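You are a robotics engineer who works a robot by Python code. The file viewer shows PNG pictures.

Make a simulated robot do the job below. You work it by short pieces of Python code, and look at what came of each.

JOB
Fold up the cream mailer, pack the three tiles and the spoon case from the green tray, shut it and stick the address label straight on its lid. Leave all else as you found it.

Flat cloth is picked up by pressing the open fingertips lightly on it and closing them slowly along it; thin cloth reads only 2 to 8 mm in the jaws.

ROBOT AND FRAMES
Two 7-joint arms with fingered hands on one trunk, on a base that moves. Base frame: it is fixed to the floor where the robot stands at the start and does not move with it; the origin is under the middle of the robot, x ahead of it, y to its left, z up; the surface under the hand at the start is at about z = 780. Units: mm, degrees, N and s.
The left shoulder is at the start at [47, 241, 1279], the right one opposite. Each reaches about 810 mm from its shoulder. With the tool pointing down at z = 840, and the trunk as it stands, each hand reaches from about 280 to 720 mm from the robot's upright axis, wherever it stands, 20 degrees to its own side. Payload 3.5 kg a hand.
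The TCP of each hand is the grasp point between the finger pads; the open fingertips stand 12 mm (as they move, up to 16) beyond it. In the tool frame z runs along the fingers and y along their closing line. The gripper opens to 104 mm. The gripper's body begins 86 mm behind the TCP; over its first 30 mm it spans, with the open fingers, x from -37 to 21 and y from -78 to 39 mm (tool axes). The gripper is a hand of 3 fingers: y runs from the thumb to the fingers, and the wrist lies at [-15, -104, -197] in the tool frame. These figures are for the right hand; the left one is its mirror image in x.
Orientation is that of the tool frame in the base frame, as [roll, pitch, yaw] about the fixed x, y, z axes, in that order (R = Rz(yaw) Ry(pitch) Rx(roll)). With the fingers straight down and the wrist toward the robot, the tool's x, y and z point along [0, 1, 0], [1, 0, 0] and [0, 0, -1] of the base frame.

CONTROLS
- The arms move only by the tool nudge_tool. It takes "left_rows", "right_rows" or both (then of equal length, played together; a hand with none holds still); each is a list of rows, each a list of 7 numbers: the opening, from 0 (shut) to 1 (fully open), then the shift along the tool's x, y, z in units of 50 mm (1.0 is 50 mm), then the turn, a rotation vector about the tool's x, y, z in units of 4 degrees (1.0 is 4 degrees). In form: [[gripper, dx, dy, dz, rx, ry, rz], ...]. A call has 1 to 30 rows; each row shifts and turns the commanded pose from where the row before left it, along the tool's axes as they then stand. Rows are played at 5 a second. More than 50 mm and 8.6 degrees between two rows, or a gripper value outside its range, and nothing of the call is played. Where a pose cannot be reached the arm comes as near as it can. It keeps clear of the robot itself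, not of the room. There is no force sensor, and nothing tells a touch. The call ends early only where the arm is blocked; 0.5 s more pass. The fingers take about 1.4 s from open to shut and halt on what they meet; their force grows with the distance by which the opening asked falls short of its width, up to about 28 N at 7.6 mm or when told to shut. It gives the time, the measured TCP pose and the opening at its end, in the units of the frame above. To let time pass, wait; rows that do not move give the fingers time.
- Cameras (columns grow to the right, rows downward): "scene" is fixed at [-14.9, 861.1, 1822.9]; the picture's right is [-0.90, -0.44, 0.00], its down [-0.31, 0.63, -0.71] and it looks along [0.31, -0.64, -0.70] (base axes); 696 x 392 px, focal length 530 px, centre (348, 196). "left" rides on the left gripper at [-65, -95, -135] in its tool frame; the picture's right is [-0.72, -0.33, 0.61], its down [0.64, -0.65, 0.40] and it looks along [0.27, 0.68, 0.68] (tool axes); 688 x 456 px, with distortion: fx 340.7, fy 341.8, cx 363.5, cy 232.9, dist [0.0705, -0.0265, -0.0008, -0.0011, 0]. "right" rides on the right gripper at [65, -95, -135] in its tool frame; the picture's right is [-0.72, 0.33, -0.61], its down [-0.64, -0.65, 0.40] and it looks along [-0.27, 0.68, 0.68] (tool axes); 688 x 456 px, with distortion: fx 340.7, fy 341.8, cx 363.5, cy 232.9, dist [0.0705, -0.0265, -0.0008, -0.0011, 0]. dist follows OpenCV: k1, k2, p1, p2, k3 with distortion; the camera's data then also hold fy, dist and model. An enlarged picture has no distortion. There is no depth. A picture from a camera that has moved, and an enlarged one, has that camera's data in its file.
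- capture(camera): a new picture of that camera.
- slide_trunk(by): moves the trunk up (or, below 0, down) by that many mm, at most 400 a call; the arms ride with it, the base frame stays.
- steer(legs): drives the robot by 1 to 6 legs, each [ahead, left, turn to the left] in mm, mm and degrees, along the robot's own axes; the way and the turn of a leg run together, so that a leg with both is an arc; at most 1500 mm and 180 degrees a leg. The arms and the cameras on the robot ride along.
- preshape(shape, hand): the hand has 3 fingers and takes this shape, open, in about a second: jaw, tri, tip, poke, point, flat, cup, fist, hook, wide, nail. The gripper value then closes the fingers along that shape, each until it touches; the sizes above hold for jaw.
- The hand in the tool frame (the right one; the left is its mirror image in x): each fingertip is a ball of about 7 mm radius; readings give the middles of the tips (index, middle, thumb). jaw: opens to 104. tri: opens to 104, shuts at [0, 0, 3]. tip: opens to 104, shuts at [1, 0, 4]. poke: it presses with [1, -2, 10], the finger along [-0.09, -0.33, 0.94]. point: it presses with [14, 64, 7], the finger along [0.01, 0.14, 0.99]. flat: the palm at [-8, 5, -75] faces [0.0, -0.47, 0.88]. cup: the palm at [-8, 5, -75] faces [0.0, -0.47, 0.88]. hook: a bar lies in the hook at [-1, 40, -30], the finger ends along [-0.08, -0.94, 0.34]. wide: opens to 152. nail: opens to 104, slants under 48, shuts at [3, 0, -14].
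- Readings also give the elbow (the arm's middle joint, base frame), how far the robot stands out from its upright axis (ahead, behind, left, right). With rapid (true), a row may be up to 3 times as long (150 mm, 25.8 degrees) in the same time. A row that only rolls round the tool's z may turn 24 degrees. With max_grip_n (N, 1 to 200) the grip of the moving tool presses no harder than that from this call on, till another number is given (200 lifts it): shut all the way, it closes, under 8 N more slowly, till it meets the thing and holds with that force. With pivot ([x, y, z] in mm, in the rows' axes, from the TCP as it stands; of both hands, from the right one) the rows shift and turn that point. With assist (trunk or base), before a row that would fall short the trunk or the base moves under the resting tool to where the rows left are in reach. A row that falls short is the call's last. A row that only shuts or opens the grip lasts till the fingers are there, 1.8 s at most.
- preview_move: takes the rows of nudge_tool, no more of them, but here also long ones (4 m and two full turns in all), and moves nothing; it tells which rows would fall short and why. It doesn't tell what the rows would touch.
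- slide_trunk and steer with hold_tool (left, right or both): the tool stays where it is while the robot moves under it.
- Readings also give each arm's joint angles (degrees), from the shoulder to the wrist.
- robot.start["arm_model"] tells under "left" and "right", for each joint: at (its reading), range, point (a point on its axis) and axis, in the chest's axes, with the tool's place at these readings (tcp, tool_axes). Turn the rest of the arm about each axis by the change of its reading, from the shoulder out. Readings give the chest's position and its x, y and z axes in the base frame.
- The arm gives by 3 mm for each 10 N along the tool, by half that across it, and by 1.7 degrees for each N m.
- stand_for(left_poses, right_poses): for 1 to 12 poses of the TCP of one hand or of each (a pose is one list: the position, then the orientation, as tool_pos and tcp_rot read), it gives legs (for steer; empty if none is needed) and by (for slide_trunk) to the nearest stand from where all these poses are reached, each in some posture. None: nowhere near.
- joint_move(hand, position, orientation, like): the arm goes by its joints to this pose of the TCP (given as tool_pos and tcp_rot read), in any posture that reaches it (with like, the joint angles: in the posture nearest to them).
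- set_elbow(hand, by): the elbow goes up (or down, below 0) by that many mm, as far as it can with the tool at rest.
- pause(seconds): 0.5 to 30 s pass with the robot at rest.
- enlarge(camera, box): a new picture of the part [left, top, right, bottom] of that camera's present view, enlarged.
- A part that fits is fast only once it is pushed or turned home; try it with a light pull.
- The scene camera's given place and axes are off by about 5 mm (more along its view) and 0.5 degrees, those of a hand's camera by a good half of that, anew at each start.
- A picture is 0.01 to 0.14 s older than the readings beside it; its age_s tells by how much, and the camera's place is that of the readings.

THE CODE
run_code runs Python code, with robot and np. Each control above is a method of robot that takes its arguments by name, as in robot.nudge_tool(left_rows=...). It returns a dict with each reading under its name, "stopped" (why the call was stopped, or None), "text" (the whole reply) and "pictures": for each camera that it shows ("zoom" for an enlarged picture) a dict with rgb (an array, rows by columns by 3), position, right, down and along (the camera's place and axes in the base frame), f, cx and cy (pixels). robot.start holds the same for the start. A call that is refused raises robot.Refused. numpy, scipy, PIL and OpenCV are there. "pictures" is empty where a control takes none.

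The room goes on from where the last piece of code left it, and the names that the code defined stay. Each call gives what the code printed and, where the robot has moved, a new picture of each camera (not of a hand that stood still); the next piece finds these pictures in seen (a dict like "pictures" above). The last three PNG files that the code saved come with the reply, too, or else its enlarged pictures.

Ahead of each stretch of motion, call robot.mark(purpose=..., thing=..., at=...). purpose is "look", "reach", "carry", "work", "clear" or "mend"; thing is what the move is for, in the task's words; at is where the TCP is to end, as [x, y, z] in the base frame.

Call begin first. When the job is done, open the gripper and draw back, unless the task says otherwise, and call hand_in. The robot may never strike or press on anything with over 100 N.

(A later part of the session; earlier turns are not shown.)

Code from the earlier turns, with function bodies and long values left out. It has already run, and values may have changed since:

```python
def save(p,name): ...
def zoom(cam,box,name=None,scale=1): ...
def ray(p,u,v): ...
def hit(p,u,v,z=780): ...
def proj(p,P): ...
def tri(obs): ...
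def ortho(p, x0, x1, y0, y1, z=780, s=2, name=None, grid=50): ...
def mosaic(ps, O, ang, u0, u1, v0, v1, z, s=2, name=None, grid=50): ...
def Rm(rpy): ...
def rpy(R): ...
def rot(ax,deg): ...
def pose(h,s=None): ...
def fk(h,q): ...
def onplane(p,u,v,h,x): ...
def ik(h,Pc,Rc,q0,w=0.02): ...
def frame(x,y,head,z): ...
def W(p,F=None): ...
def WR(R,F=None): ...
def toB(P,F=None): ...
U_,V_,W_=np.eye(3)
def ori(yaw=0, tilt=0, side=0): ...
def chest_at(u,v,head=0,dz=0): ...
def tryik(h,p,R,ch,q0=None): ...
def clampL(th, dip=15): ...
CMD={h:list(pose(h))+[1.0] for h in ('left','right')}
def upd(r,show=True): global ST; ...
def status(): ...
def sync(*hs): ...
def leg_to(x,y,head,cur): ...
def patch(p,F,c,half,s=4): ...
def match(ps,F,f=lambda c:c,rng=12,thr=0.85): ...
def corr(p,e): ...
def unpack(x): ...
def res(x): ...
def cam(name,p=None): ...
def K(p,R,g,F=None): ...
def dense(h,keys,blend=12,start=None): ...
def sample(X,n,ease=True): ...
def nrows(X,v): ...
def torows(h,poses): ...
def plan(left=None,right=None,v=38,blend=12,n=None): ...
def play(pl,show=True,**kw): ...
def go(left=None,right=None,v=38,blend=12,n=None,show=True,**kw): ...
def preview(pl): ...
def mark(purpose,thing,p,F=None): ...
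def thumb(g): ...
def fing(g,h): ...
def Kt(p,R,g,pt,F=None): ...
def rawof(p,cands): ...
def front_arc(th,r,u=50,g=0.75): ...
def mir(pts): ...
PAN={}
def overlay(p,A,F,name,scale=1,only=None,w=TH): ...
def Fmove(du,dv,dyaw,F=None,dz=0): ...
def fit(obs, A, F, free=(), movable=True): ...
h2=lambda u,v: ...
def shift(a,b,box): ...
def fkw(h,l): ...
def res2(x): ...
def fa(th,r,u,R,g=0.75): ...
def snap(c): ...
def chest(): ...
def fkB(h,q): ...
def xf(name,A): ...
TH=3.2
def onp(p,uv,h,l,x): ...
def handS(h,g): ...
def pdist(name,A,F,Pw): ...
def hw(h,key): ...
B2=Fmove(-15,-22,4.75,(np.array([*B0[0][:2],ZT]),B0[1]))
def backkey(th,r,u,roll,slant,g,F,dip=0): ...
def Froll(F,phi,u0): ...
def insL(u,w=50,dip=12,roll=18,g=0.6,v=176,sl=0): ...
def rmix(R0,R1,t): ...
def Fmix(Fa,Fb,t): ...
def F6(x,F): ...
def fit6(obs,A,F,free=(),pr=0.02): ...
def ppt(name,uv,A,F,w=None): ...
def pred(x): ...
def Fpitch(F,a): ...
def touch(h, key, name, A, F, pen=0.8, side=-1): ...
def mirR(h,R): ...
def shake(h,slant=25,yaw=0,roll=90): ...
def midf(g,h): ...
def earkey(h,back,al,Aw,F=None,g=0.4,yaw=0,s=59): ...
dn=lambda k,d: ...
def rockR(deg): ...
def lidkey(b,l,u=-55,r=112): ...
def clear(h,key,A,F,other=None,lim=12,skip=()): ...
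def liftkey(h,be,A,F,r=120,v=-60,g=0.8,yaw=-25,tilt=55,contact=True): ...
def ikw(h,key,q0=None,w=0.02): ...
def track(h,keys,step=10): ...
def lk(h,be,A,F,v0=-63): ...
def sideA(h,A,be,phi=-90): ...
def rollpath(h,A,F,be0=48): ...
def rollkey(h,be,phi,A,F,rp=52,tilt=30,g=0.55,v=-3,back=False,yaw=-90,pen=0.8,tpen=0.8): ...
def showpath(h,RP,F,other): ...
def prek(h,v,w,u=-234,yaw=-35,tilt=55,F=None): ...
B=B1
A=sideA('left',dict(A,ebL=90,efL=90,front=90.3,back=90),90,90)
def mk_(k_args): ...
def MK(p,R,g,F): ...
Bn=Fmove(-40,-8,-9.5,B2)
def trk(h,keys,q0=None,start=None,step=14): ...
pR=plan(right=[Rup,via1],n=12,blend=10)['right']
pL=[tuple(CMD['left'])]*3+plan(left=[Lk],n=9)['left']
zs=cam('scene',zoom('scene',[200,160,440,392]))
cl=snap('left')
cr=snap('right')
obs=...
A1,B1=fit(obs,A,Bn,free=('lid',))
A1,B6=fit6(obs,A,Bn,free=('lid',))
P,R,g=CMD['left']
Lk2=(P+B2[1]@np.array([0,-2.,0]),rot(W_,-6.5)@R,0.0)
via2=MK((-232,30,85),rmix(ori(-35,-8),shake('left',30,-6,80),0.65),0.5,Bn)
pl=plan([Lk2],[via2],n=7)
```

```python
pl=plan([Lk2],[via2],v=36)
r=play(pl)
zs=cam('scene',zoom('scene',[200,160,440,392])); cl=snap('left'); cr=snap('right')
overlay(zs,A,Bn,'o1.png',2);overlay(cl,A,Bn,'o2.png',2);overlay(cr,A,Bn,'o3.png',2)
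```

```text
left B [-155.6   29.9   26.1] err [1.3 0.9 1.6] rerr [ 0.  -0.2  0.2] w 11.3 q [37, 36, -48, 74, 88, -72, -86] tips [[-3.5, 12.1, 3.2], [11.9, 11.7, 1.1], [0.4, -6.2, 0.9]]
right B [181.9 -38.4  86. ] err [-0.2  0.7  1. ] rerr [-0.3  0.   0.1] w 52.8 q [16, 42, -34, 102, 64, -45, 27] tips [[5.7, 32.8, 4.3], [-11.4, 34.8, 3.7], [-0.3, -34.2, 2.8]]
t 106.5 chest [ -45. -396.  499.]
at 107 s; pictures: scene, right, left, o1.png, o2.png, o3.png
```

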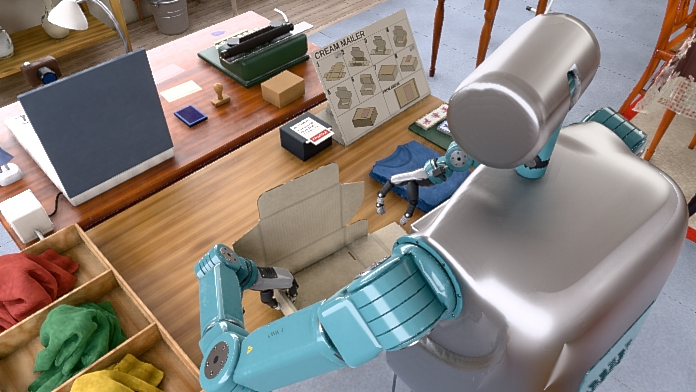

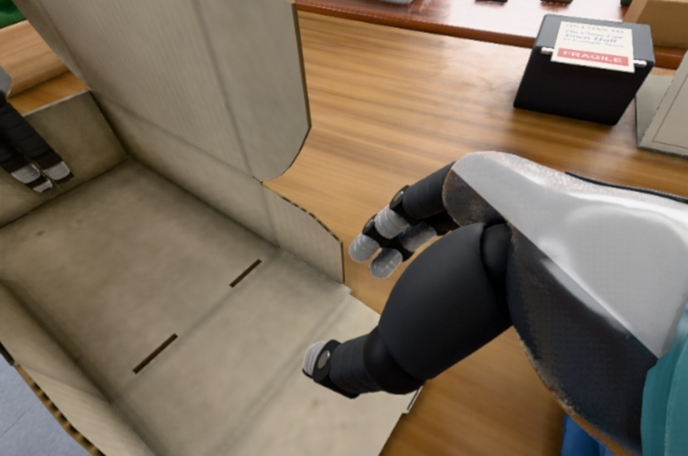

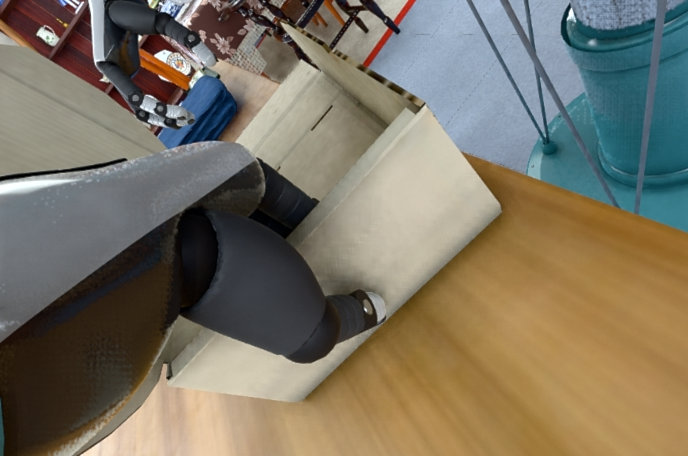

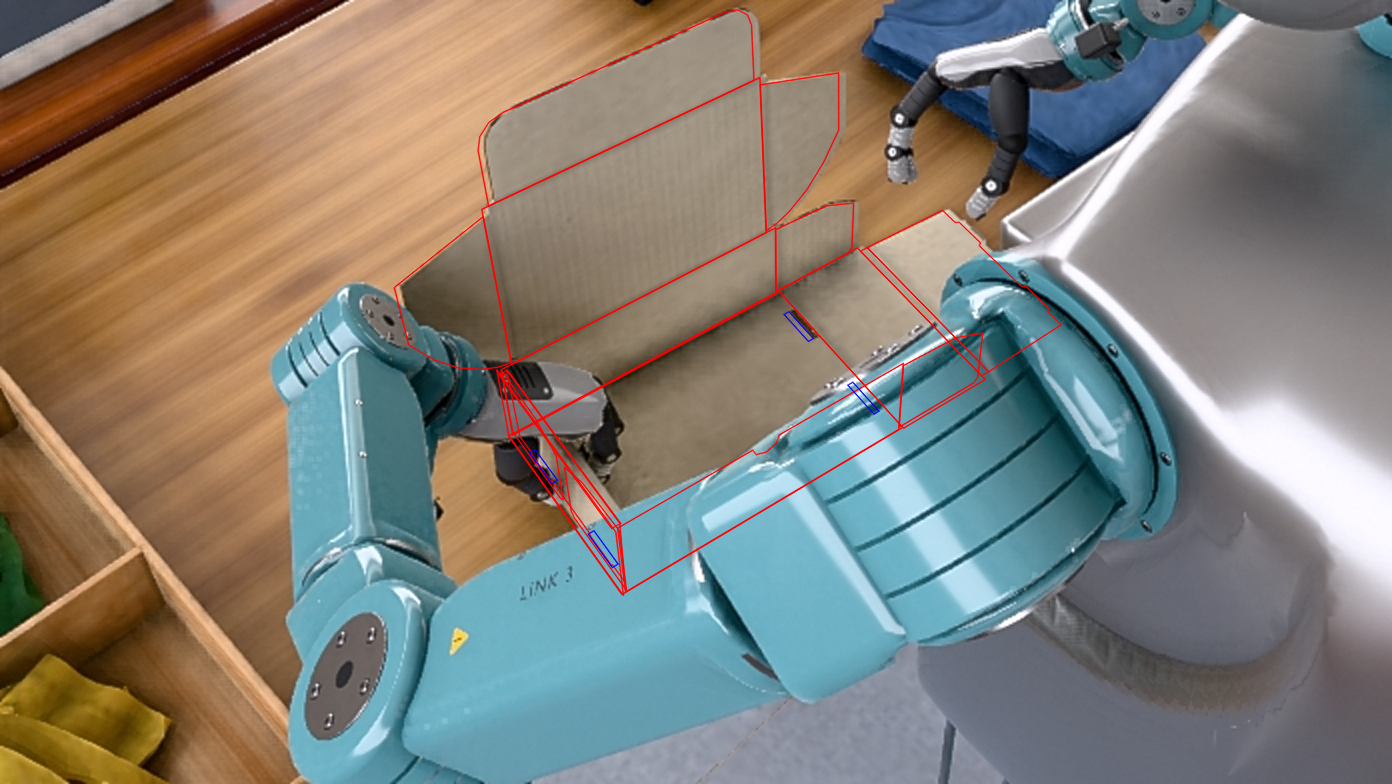

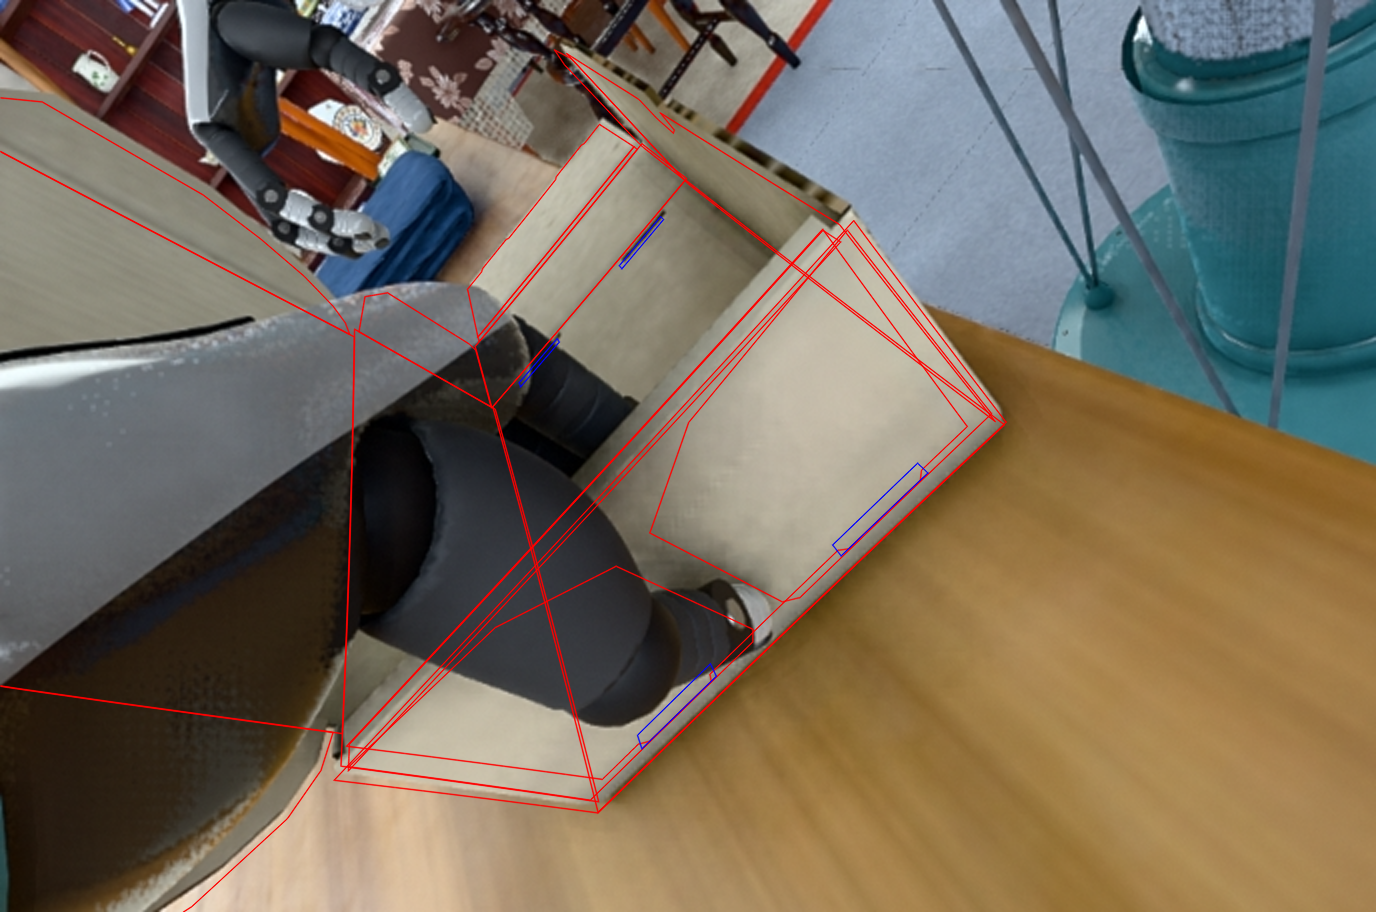

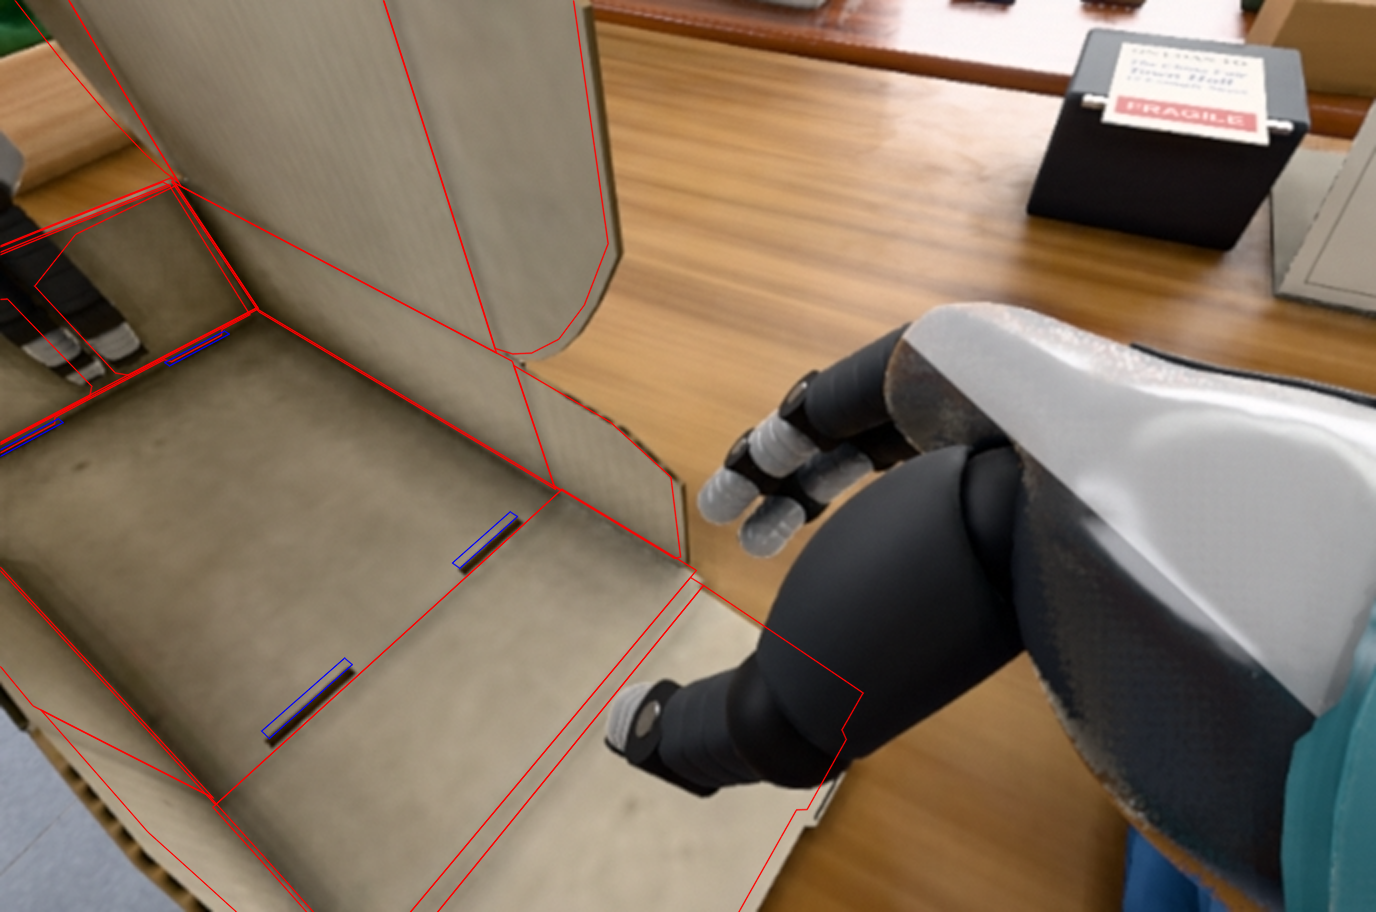

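```python
zlab1=cam('right',zoom('right',[500,0,680,135],'o1.png',2))
obs=[(cr,'base',(108.3,55.8),h2(519,521)),(cr,'base',(108.3,24.5),h2(461,571)),(cr,'base',(108.3,-24.5),h2(352,671)),(cr,'base',(108.3,-55.8),h2(269,743)),
(cr,'flapR',(169.8,216.6),h2(614,250)),(cr,'ebR',(184,133.4),h2(682,480)),(cr,'sideR',(190.6,77.5),h2(704,576)),
(zs,'inR',(269.4,70.7),h2(951,208)),(zs,'base',(108.3,55.8),h2(794,311)),(zs,'flapR',(169.8,270.8),h2(845,73)),(zs,'flapL',(-169.8,270.8),h2(400,287)),
(cl,'base',(108.3,-24.5),h2(624,262))]
A1,B1=fit(obs,A,Bn,free=('lid','back','ebR'))
overlay(cr,A1,B1,'o3.png',2)
print([toB(ppt(n,p,A,B1),B2).round() for n,p in [('base',(115.8,-76.7)),('inR',(234,-72))]])
```

```text
shift [ 4.3 -1.  -0.2] {'lid': np.float64(-0.7), 'back': np.float64(89.4), 'ebR': np.float64(-1.9)} res mm [0.5 0.8 0.6 0.9 0.9 0.3 1.1 2.3 1.5 0.9 1.5 2.5]
[array([  65., -105.,    3.]), array([ 183., -120.,    3.])]
at 107 s; pictures: o1.png, o3.png
```

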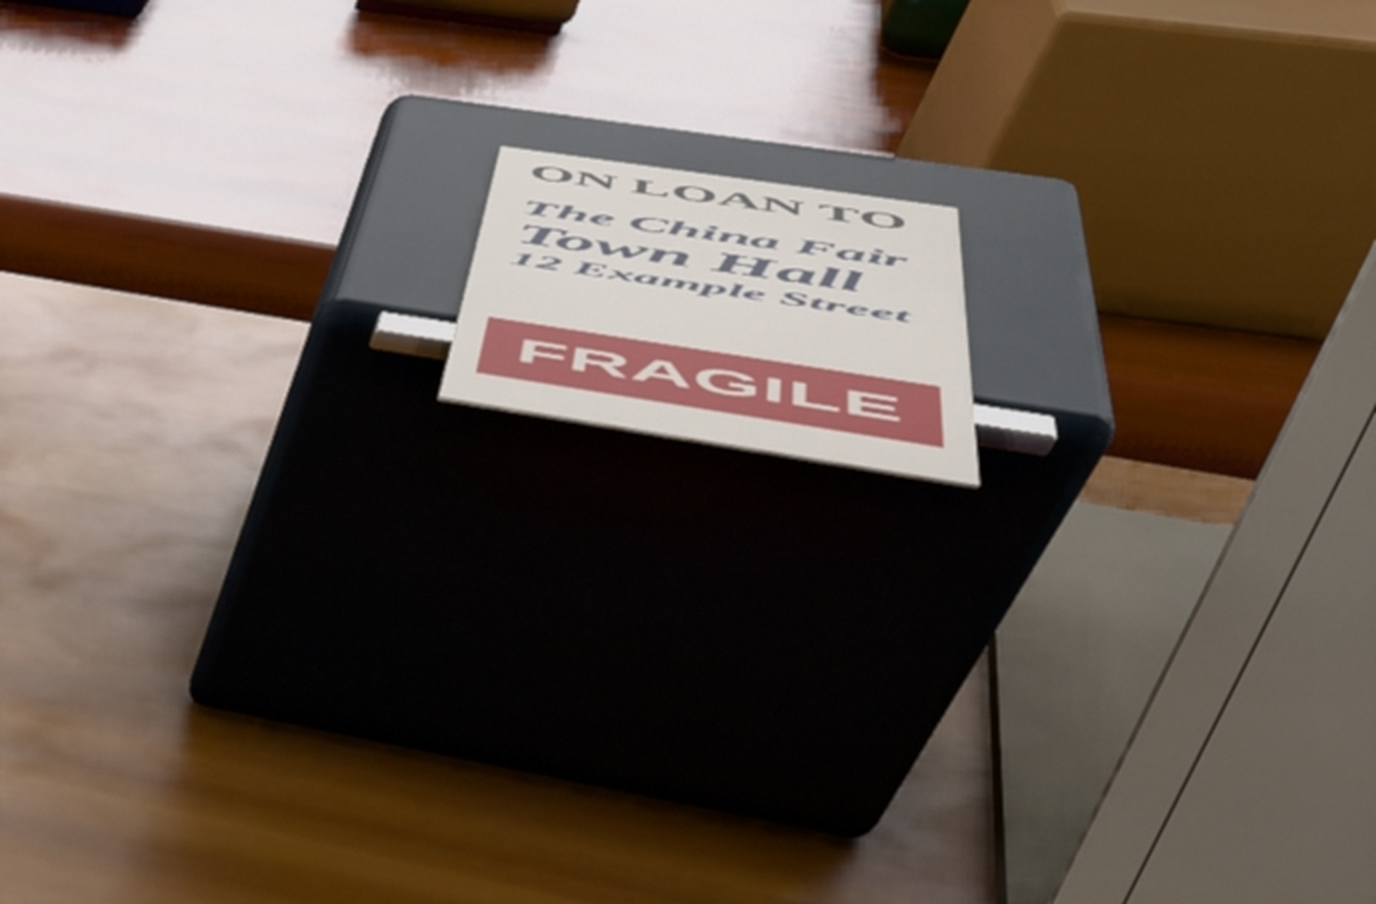

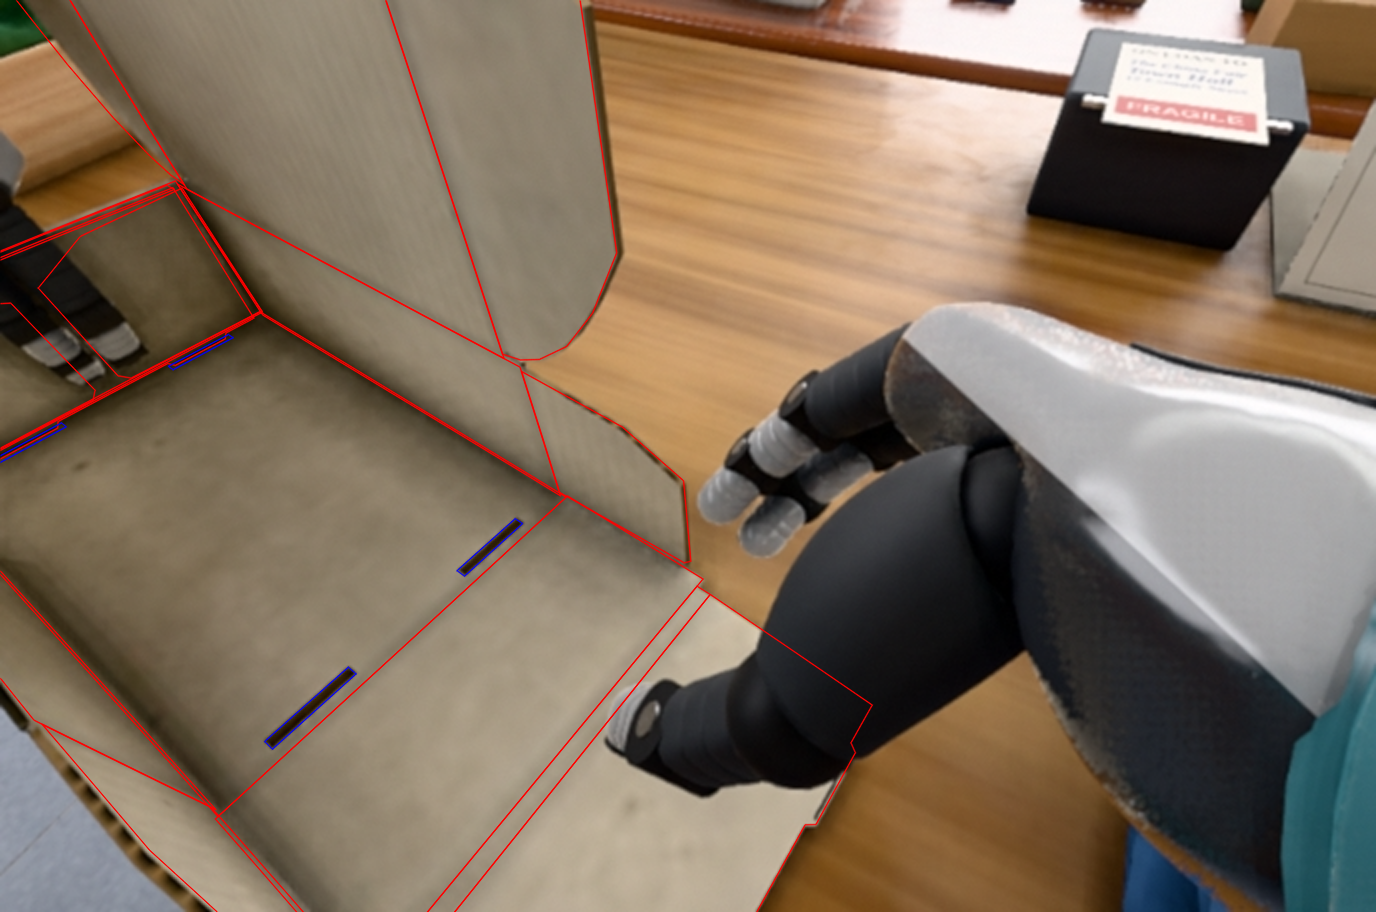

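```python
B=B1; A=dict(A,lid=-0.7,back=89.4)
Lpre=Kt((-50,-8,TH+7+6),ori(-95,-6),1.0,fing(1,'left'),B); Lh=Kt((-51,-8,-1.3),ori(-95,-6),1.0,fing(1,'left'),B)
P,R,g=CMD['left']
pL=[(P+[0,0,1],R,0.2),(P+[0,0,1.5],rmix(R,Lpre[1],0.3),0.45),((P+Lpre[0])/2,rmix(R,Lpre[1],0.6),0.7),(Lpre[0],Lpre[1],0.9),Lpre,Lpre]+[(Lpre[0]+(Lh[0]-Lpre[0])*t,Lh[1],1.0) for t in (0.35,0.7,1,1)]
k0=earkey('right',1,-9,A,B)
Rk=[MK((-215,64,46),shake('left',30,-6,82),0.4,B),MK((-183,68,35),shake('left',32,-3,78),0.4,B),k0]
pR=plan(right=Rk,n=10,blend=8)['right']
for a,b in zip(pL,pR): print(clear('left',a,A,B,lim=5,skip=('efL','ebL')),'|',clear('right',b,A,B,a,lim=9))
print(np.abs(np.array(torows('right',pR))[:,4:]).max())
mark('reach','right back ear of the mailer',toB(k0[0],B),B)
r=play({'left':pL,'right':pR})
zs=cam('scene',zoom('scene',[220,160,420,340])); cl=snap('left'); cr=snap('right')
overlay(zs,A,B,'o1.png',2);overlay(cl,A,B,'o2.png',2);overlay(cr,A,B,'o3.png',2)
```

```text
ftip-inL:0 | 
 | 
 | 
 | 
 | 
 | 
ftip-base:0 ftip-TABLE:3 | ftip-ebR:8
ftip-base:-7 ftip-TABLE:-3 fing-base:2 thumb-sideL:4 thumb-spineL:4 | ftip-ebR:7
ftip-TABLE:-7 ftip-base:-7 fing-base:-3 fing-TABLE:0 thumb-sideL:1 thumb-spineL:1 | ftip-TABLE:7 fing-TABLE:8 ftip-ebR:8
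ftip-TABLE:-7 ftip-base:-7 fing-base:-3 fing-TABLE:0 thumb-sideL:1 thumb-spineL:1 | fing-TABLE:6 ftip-TABLE:6 ftip-ebR:9
1.0420019790217496
left B [-108.    -2.    17.2] err [1.3 3.4 8.7] rerr [ 0.4 -1.9  0. ] w 103.3 q [37, 35, -51, 78, 80, -70, -79] tips [[-5.7, 58.0, 2.6], [11.3, 64.7, 2.9], [0.3, -59.8, 1.6]]
right B [168.3  71.5  32.1] err [1.6 0.2 0.6] rerr [-0.1  0.2 -0.1] w 42.1 q [18, 28, -36, 82, 66, -33, 38] tips [[4.7, 28.4, 3.8], [-10.8, 27.6, 4.6], [0.1, -29.0, 2.8]]
t 109.8 chest [ 116. -376.  498.]
at 110 s; pictures: scene, right, left, o1.png, o2.png, o3.png
```

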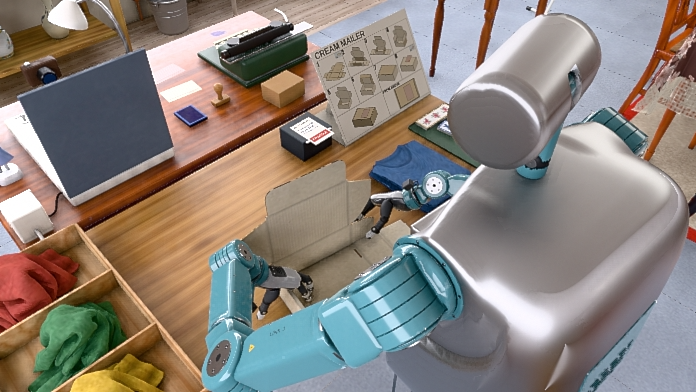

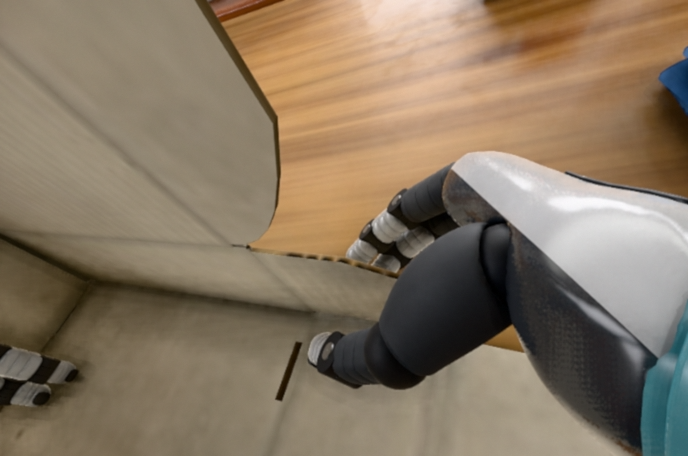

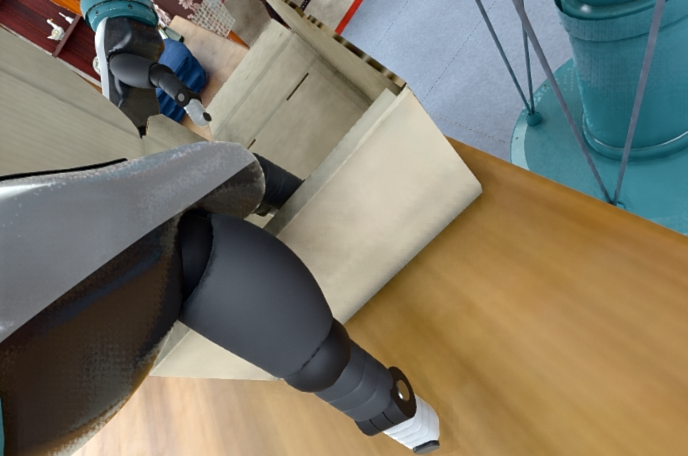

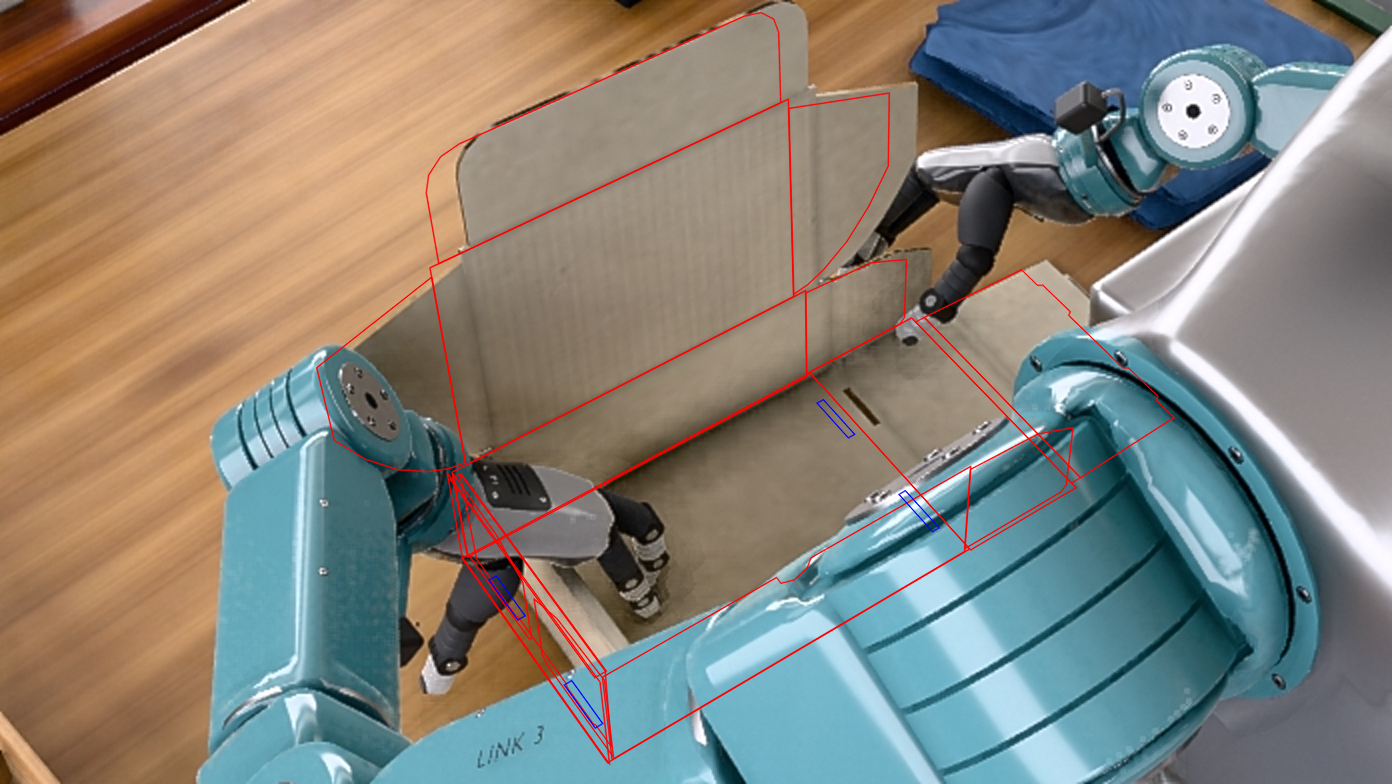

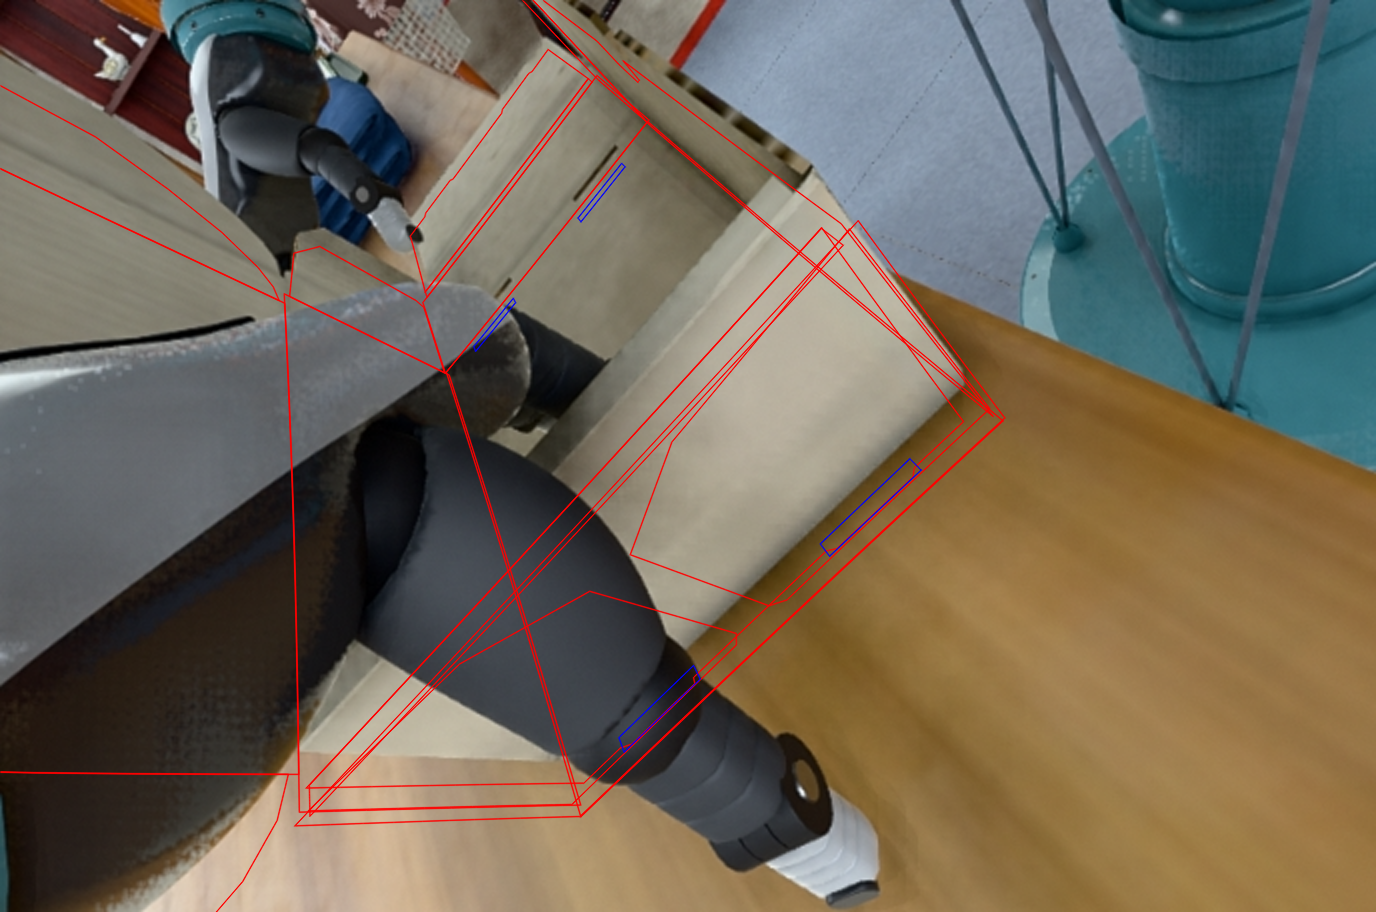

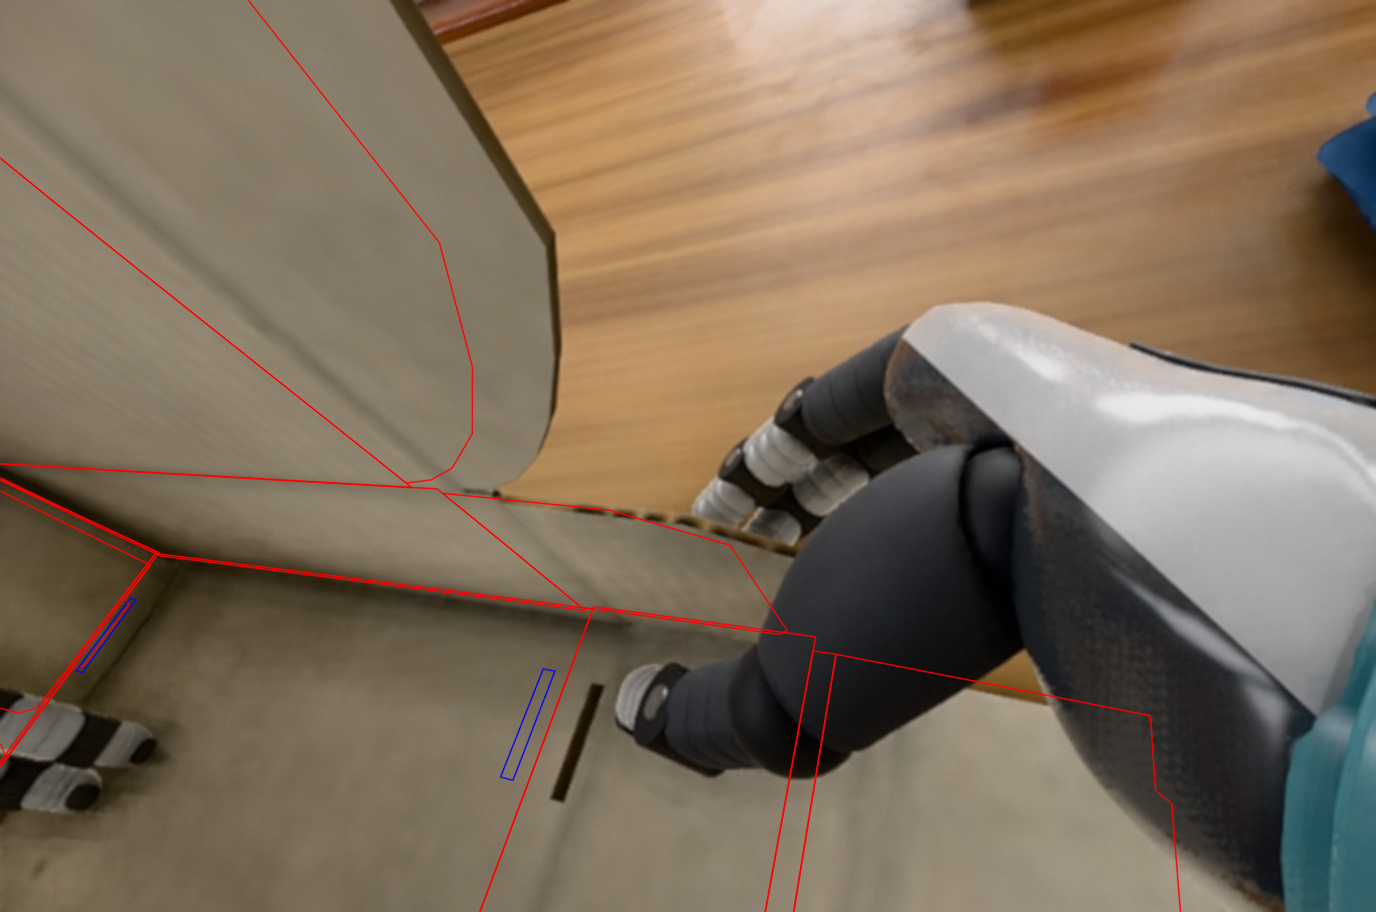

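```python
obs=[(cr,'base',(108.3,55.8),h2(597,685)),(cr,'base',(108.3,24.5),h2(558,800)),(cr,'flapR',(169.8,216.6),h2(547,246)),(cr,'back',(112.8,150.95),h2(495,494),1.6),
(zs,'inR',(269.4,70.7),h2(1047,260)),(zs,'base',(108.3,55.8),h2(847,389)),(zs,'base',(108.3,24.5),h2(877,423)),(zs,'flapR',(169.8,270.8),h2(917,84)),
(cl,'base',(108.3,-24.5),h2(575,200)),(cl,'base',(108.3,-55.8),h2(615,147)),(cl,'sideL',(-190.6,-77.5),h2(818,170),0)]
A1,B1=fit(obs,A,B,free=('lid',))
overlay(cr,A1,B1,'o3.png',2)
Lact=(pose('left')[0],pose('left')[1],1.0); print(clear('left',Lact,A,B1,lim=8,skip=('efL','ebL')))
print([toB(ppt(n,p,A,B1),B2).round() for n,p in [('base',(115.8,-76.7)),('inR',(234,-72))]])
A2=dict(A,ebR=88,efR=88)
for n,k in [('eb',earkey('right',1,0,A,B1)),('ef',earkey('right',0,-10,A,B1,yaw=5)),('loop',MK((-286,-4,72),ori(-90,18),0.45,B1)),('lift',lk('right',0,A2,B1))]: print(n,clear('right',k,A,B1,lim=30,skip=PAN))
```

```text
shift [18.1 -2.4 -0. ] {'lid': np.float64(-0.7)} res mm [0.9 1.3 0.9 0.4 0.6 0.4 1.3 1.3 2.3 1.2 0.6]
ftip-base:-1 ftip-TABLE:2 fing-inL:5 fing-spineL:7 palm-inL:7 palm-spineL:7 fing-base:8
[array([  83., -110.,    3.]), array([ 200., -126.,    3.])]
eb fing-TABLE:6 ftip-TABLE:6
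ef ftip-TABLE:9 fing-TABLE:13
loop ttip-SHIRT:12 thumb-SHIRT:19
lift ttip-TABLE:18 thumb-TABLE:25
at 110 s; pictures: o3.png
```

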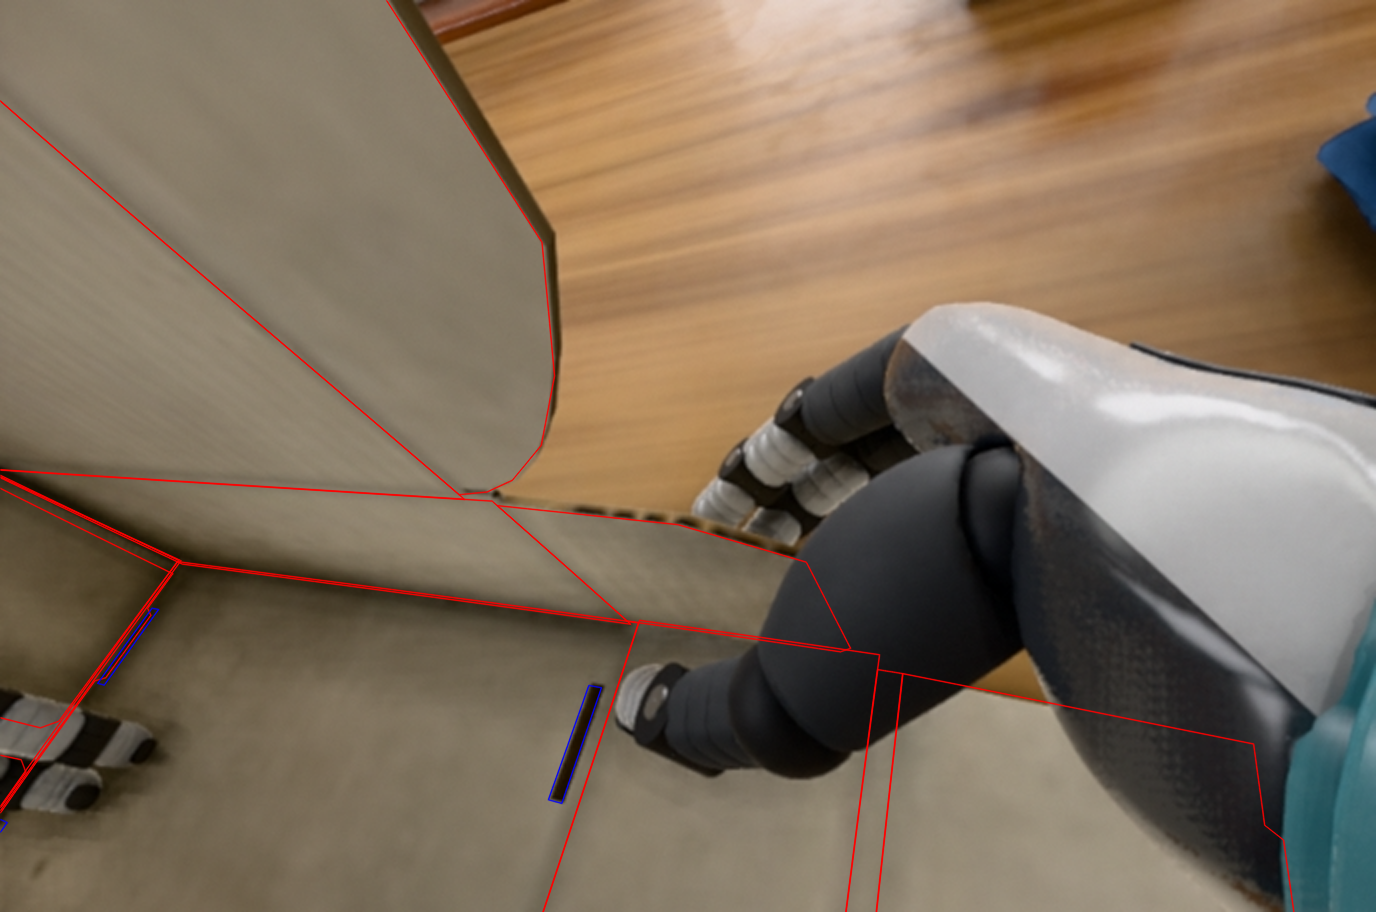

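```python
B=B1
P,R,g=CMD['left']; p0=toB(P,B); print(p0)
Lin=K((-41,-8,5),ori(-92,0.6),0.8,B)
Lk_=[K((p0[0]+3,-7,60),ori(-94,-6),0.97,B),K((p0[0]+14,-7,100),ori(-94,-5),0.9,B),K((-55,-8,106),ori(-93,-2),0.8,B),K((-41,-8,70),ori(-92,0),0.8,B),K((-41,-8,22),ori(-92,0.6),0.8,B)]
pL=plan(left=Lk_,v=34,blend=8)['left']+[K((-41,-8,w),ori(-92,0.6),0.8,B) for w in (13,8,5)]
k0=earkey('right',1,-5,A,B)
pR=plan(right=[k0],n=5)['right']; pR=pR+[k0]*(len(pL)-5)
for a,b in zip(pL,pR): print(toB(a[0],B).round(),clear('left',a,A,B,lim=8,skip=('efL','ebL')),'|',clear('right',b,A,B,a,lim=6))
preview({'left':pL,'right':pR})
A2=dict(A,ebR=88,efR=88); RP=rollpath('right',A2,B,46); showpath('right',RP[4:],B,(Lin[0]+[0,0,9],Lin[1],0.8))
```

```text
[-127.39548379   -3.05064119    8.54691035]
[-127.   -4.   16.] ftip-base:-4 ftip-TABLE:-1 fing-base:4 fing-inL:6 palm-inL:6 palm-spineL:6 fing-spineL:7 fing-TABLE:8 | ftip-TABLE:6
[-126.   -5.   38.]  | ftip-TABLE:6
[-122.   -7.   68.]  | ftip-TABLE:6
[-113.   -7.   95.]  | ftip-ebR:5 ftip-TABLE:6
[-88.  -7. 103.]  | ftip-ebR:5 ftip-TABLE:6
[-59.  -8. 104.]  | ftip-ebR:5 ftip-TABLE:6
[-45.  -8.  81.] ttip-inL:5 ttip-spineL:7 | ftip-ebR:5 ftip-TABLE:6
[-41.  -8.  52.] thumb-inL:8 | ftip-ebR:5 ftip-TABLE:6
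[-41.  -8.  29.] thumb-inL:8 | ftip-ebR:5 ftip-TABLE:6
[-41.  -8.  22.] thumb-inL:8 | ftip-ebR:5 ftip-TABLE:6
[-41.  -8.  13.] ftip-base:-1 ttip-base:-1 ftip-TABLE:3 ttip-TABLE:3 fing-base:7 thumb-inL:8 | ftip-ebR:5 ftip-TABLE:6
[-41.  -8.   8.] ftip-base:-6 ttip-base:-6 ftip-TABLE:-2 ttip-TABLE:-2 fing-base:2 thumb-base:5 fing-TABLE:6 thumb-inL:8 | ftip-ebR:5 ftip-TABLE:6
[-41.  -8.   5.] ttip-base:-8 ftip-base:-7 ftip-TABLE:-5 ttip-TABLE:-5 fing-base:-1 thumb-base:2 fing-TABLE:3 thumb-TABLE:5 thumb-inL:8 | ftip-ebR:5 ftip-TABLE:6
13 every row is in reach
left fingertips at the last pose, as now bent (base frame): [[330.0, 186.0, 785.0], [341.0, 172.0, 785.0], [395.0, 285.0, 784.0]]
right fingertips at the last pose, as now bent (base frame): [[357.0, 7.0, 807.0], [349.0, 0.0, 794.0], [306.0, 30.0, 819.0]]
90 -55.0 0.55 th [149.  -5.  94.] f [ 89.  -3. 134.] ftip-inR:-1 fing-inR:3 | O ftip-T:4 ttip-T:4 fing-T:12 thumb-T:14
90 -35.0 0.58 th [133.  -6.  81.] f [ 71.  -3. 123.] ftip-inR:-1 fing-inR:6 ttip-sideR:8 | O ftip-T:4 ttip-T:4 fing-T:12 thumb-T:14
90 -15.0 0.6 th [124.  -6.  65.] f [ 59.  -3. 106.] ftip-inR:-1 ttip-sideR:-1 ttip-efR:1 thumb-sideR:6 fing-inR:7 ttip-ebR:7 thumb-spineR:8 ttip-spineR:8 | O ftip-T:4 ttip-T:4 fing-T:12 thumb-T:14
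90 0.0 0.63 th [125.  -6.  52.] f [55. -3. 91.] ftip-inR:-1 ttip-sideR:-1 ttip-efR:0 thumb-efR:6 thumb-sideR:6 ttip-ebR:6 fing-inR:7 | O ftip-T:4 ttip-T:4 fing-T:12 thumb-T:14
90 15.0 0.58 th [125.  -6.  45.] f [56. -3. 76.] ftip-inR:-1 ttip-sideR:-1 ttip-efR:0 thumb-sideR:5 thumb-efR:6 ttip-ebR:6 fing-inR:7 | O ftip-T:4 ttip-T:4 fing-T:12 fing-inR:13 thumb-T:14
90 30.0 0.5 th [125.  -6.  42.] f [62. -3. 63.] ftip-inR:-1 ttip-sideR:-1 ttip-efR:0 thumb-efR:5 thumb-sideR:5 ttip-ebR:6 fing-inR:7 | O ftip-T:4 ttip-T:4 fing-T:12 thumb-T:14 fing-inR:19
90 45.0 0.39 th [125.  -6.  42.] f [70. -3. 53.] ftip-inR:-1 ttip-sideR:-1 ttip-efR:0 thumb-sideR:4 thumb-efR:5 ttip-ebR:6 fing-inR:7 | O ftip-T:4 ttip-T:4 fing-T:12 thumb-T:14
90 60.0 0.29 th [125.  -6.  43.] f [80. -3. 46.] ftip-inR:-1 ttip-sideR:-1 ttip-efR:0 thumb-efR:4 thumb-sideR:4 ttip-ebR:6 fing-inR:7 | O ftip-T:4 ttip-T:4 fing-T:12 thumb-T:14
90 72.0 0.2 th [124.  -5.  44.] f [89. -3. 44.] ftip-inR:-1 ttip-sideR:-1 ttip-efR:0 thumb-efR:4 thumb-sideR:4 fing-inR:6 ttip-ebR:6 | O ftip-T:4 ttip-T:4 fing-T:12 thumb-T:14
90 82.0 0.14 th [124.  -5.  44.] f [96. -3. 43.] ftip-inR:-1 ttip-sideR:-1 ttip-efR:0 thumb-efR:4 thumb-sideR:4 fing-inR:6 ttip-ebR:6 | O ftip-T:4 ttip-T:4 fing-T:12 thumb-T:14
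at 110 s; pictures: scene
```

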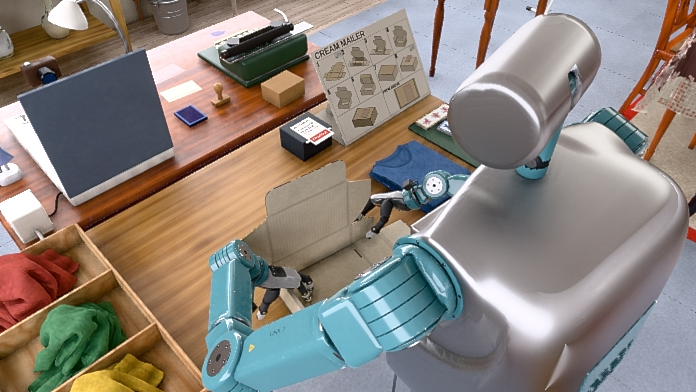

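```python
Lk_=[K((p0[0]+3,-7,60),ori(-94,-6),0.97,B),K((p0[0]+14,-7,104),ori(-94,-5),0.88,B),K((-45,-8,112),ori(-93,-2),0.78,B),K((-37,-8,75),ori(-92,0),0.78,B),K((-39,-8,22),ori(-92,0.6),0.78,B)]
pL=plan(left=Lk_,v=32,blend=8)['left']+[K((-39,-8,w),ori(-92,0.6),0.78,B) for w in (13,8,5)]
pR=plan(right=[k0],n=5)['right']; pR=pR+[k0]*(len(pL)-5)
mark('reach','floor of the mailer, to hold it',(-39,-8,14),B)
r=play({'left':pL,'right':pR})
cl=snap('left'); cr=snap('right')
overlay(cl,A,B,'o2.png',2);overlay(cr,A,B,'o3.png',2)
```

```text
left B [-35.5  -4.6  13.9] err [3.5 3.4 8.9] rerr [ 0.3  0.3 -0.1] w 82.9 q [36, 27, -54, 79, 77, -64, -69] tips [[-6.5, 47.2, 4.4], [11.1, 47.2, 2.5], [0.2, -47.8, 2.8]]
right B [168.5  67.7  32.4] err [0.7 0.4 0.9] rerr [-0.1  0.2 -0.1] w 42.1 q [17, 30, -36, 83, 69, -33, 36] tips [[4.7, 28.4, 3.8], [-10.8, 27.6, 4.6], [0.1, -29.0, 2.8]]
t 113.3 chest [  98. -374.  499.]
at 113 s; pictures: scene, right, left, o2.png, o3.png
```

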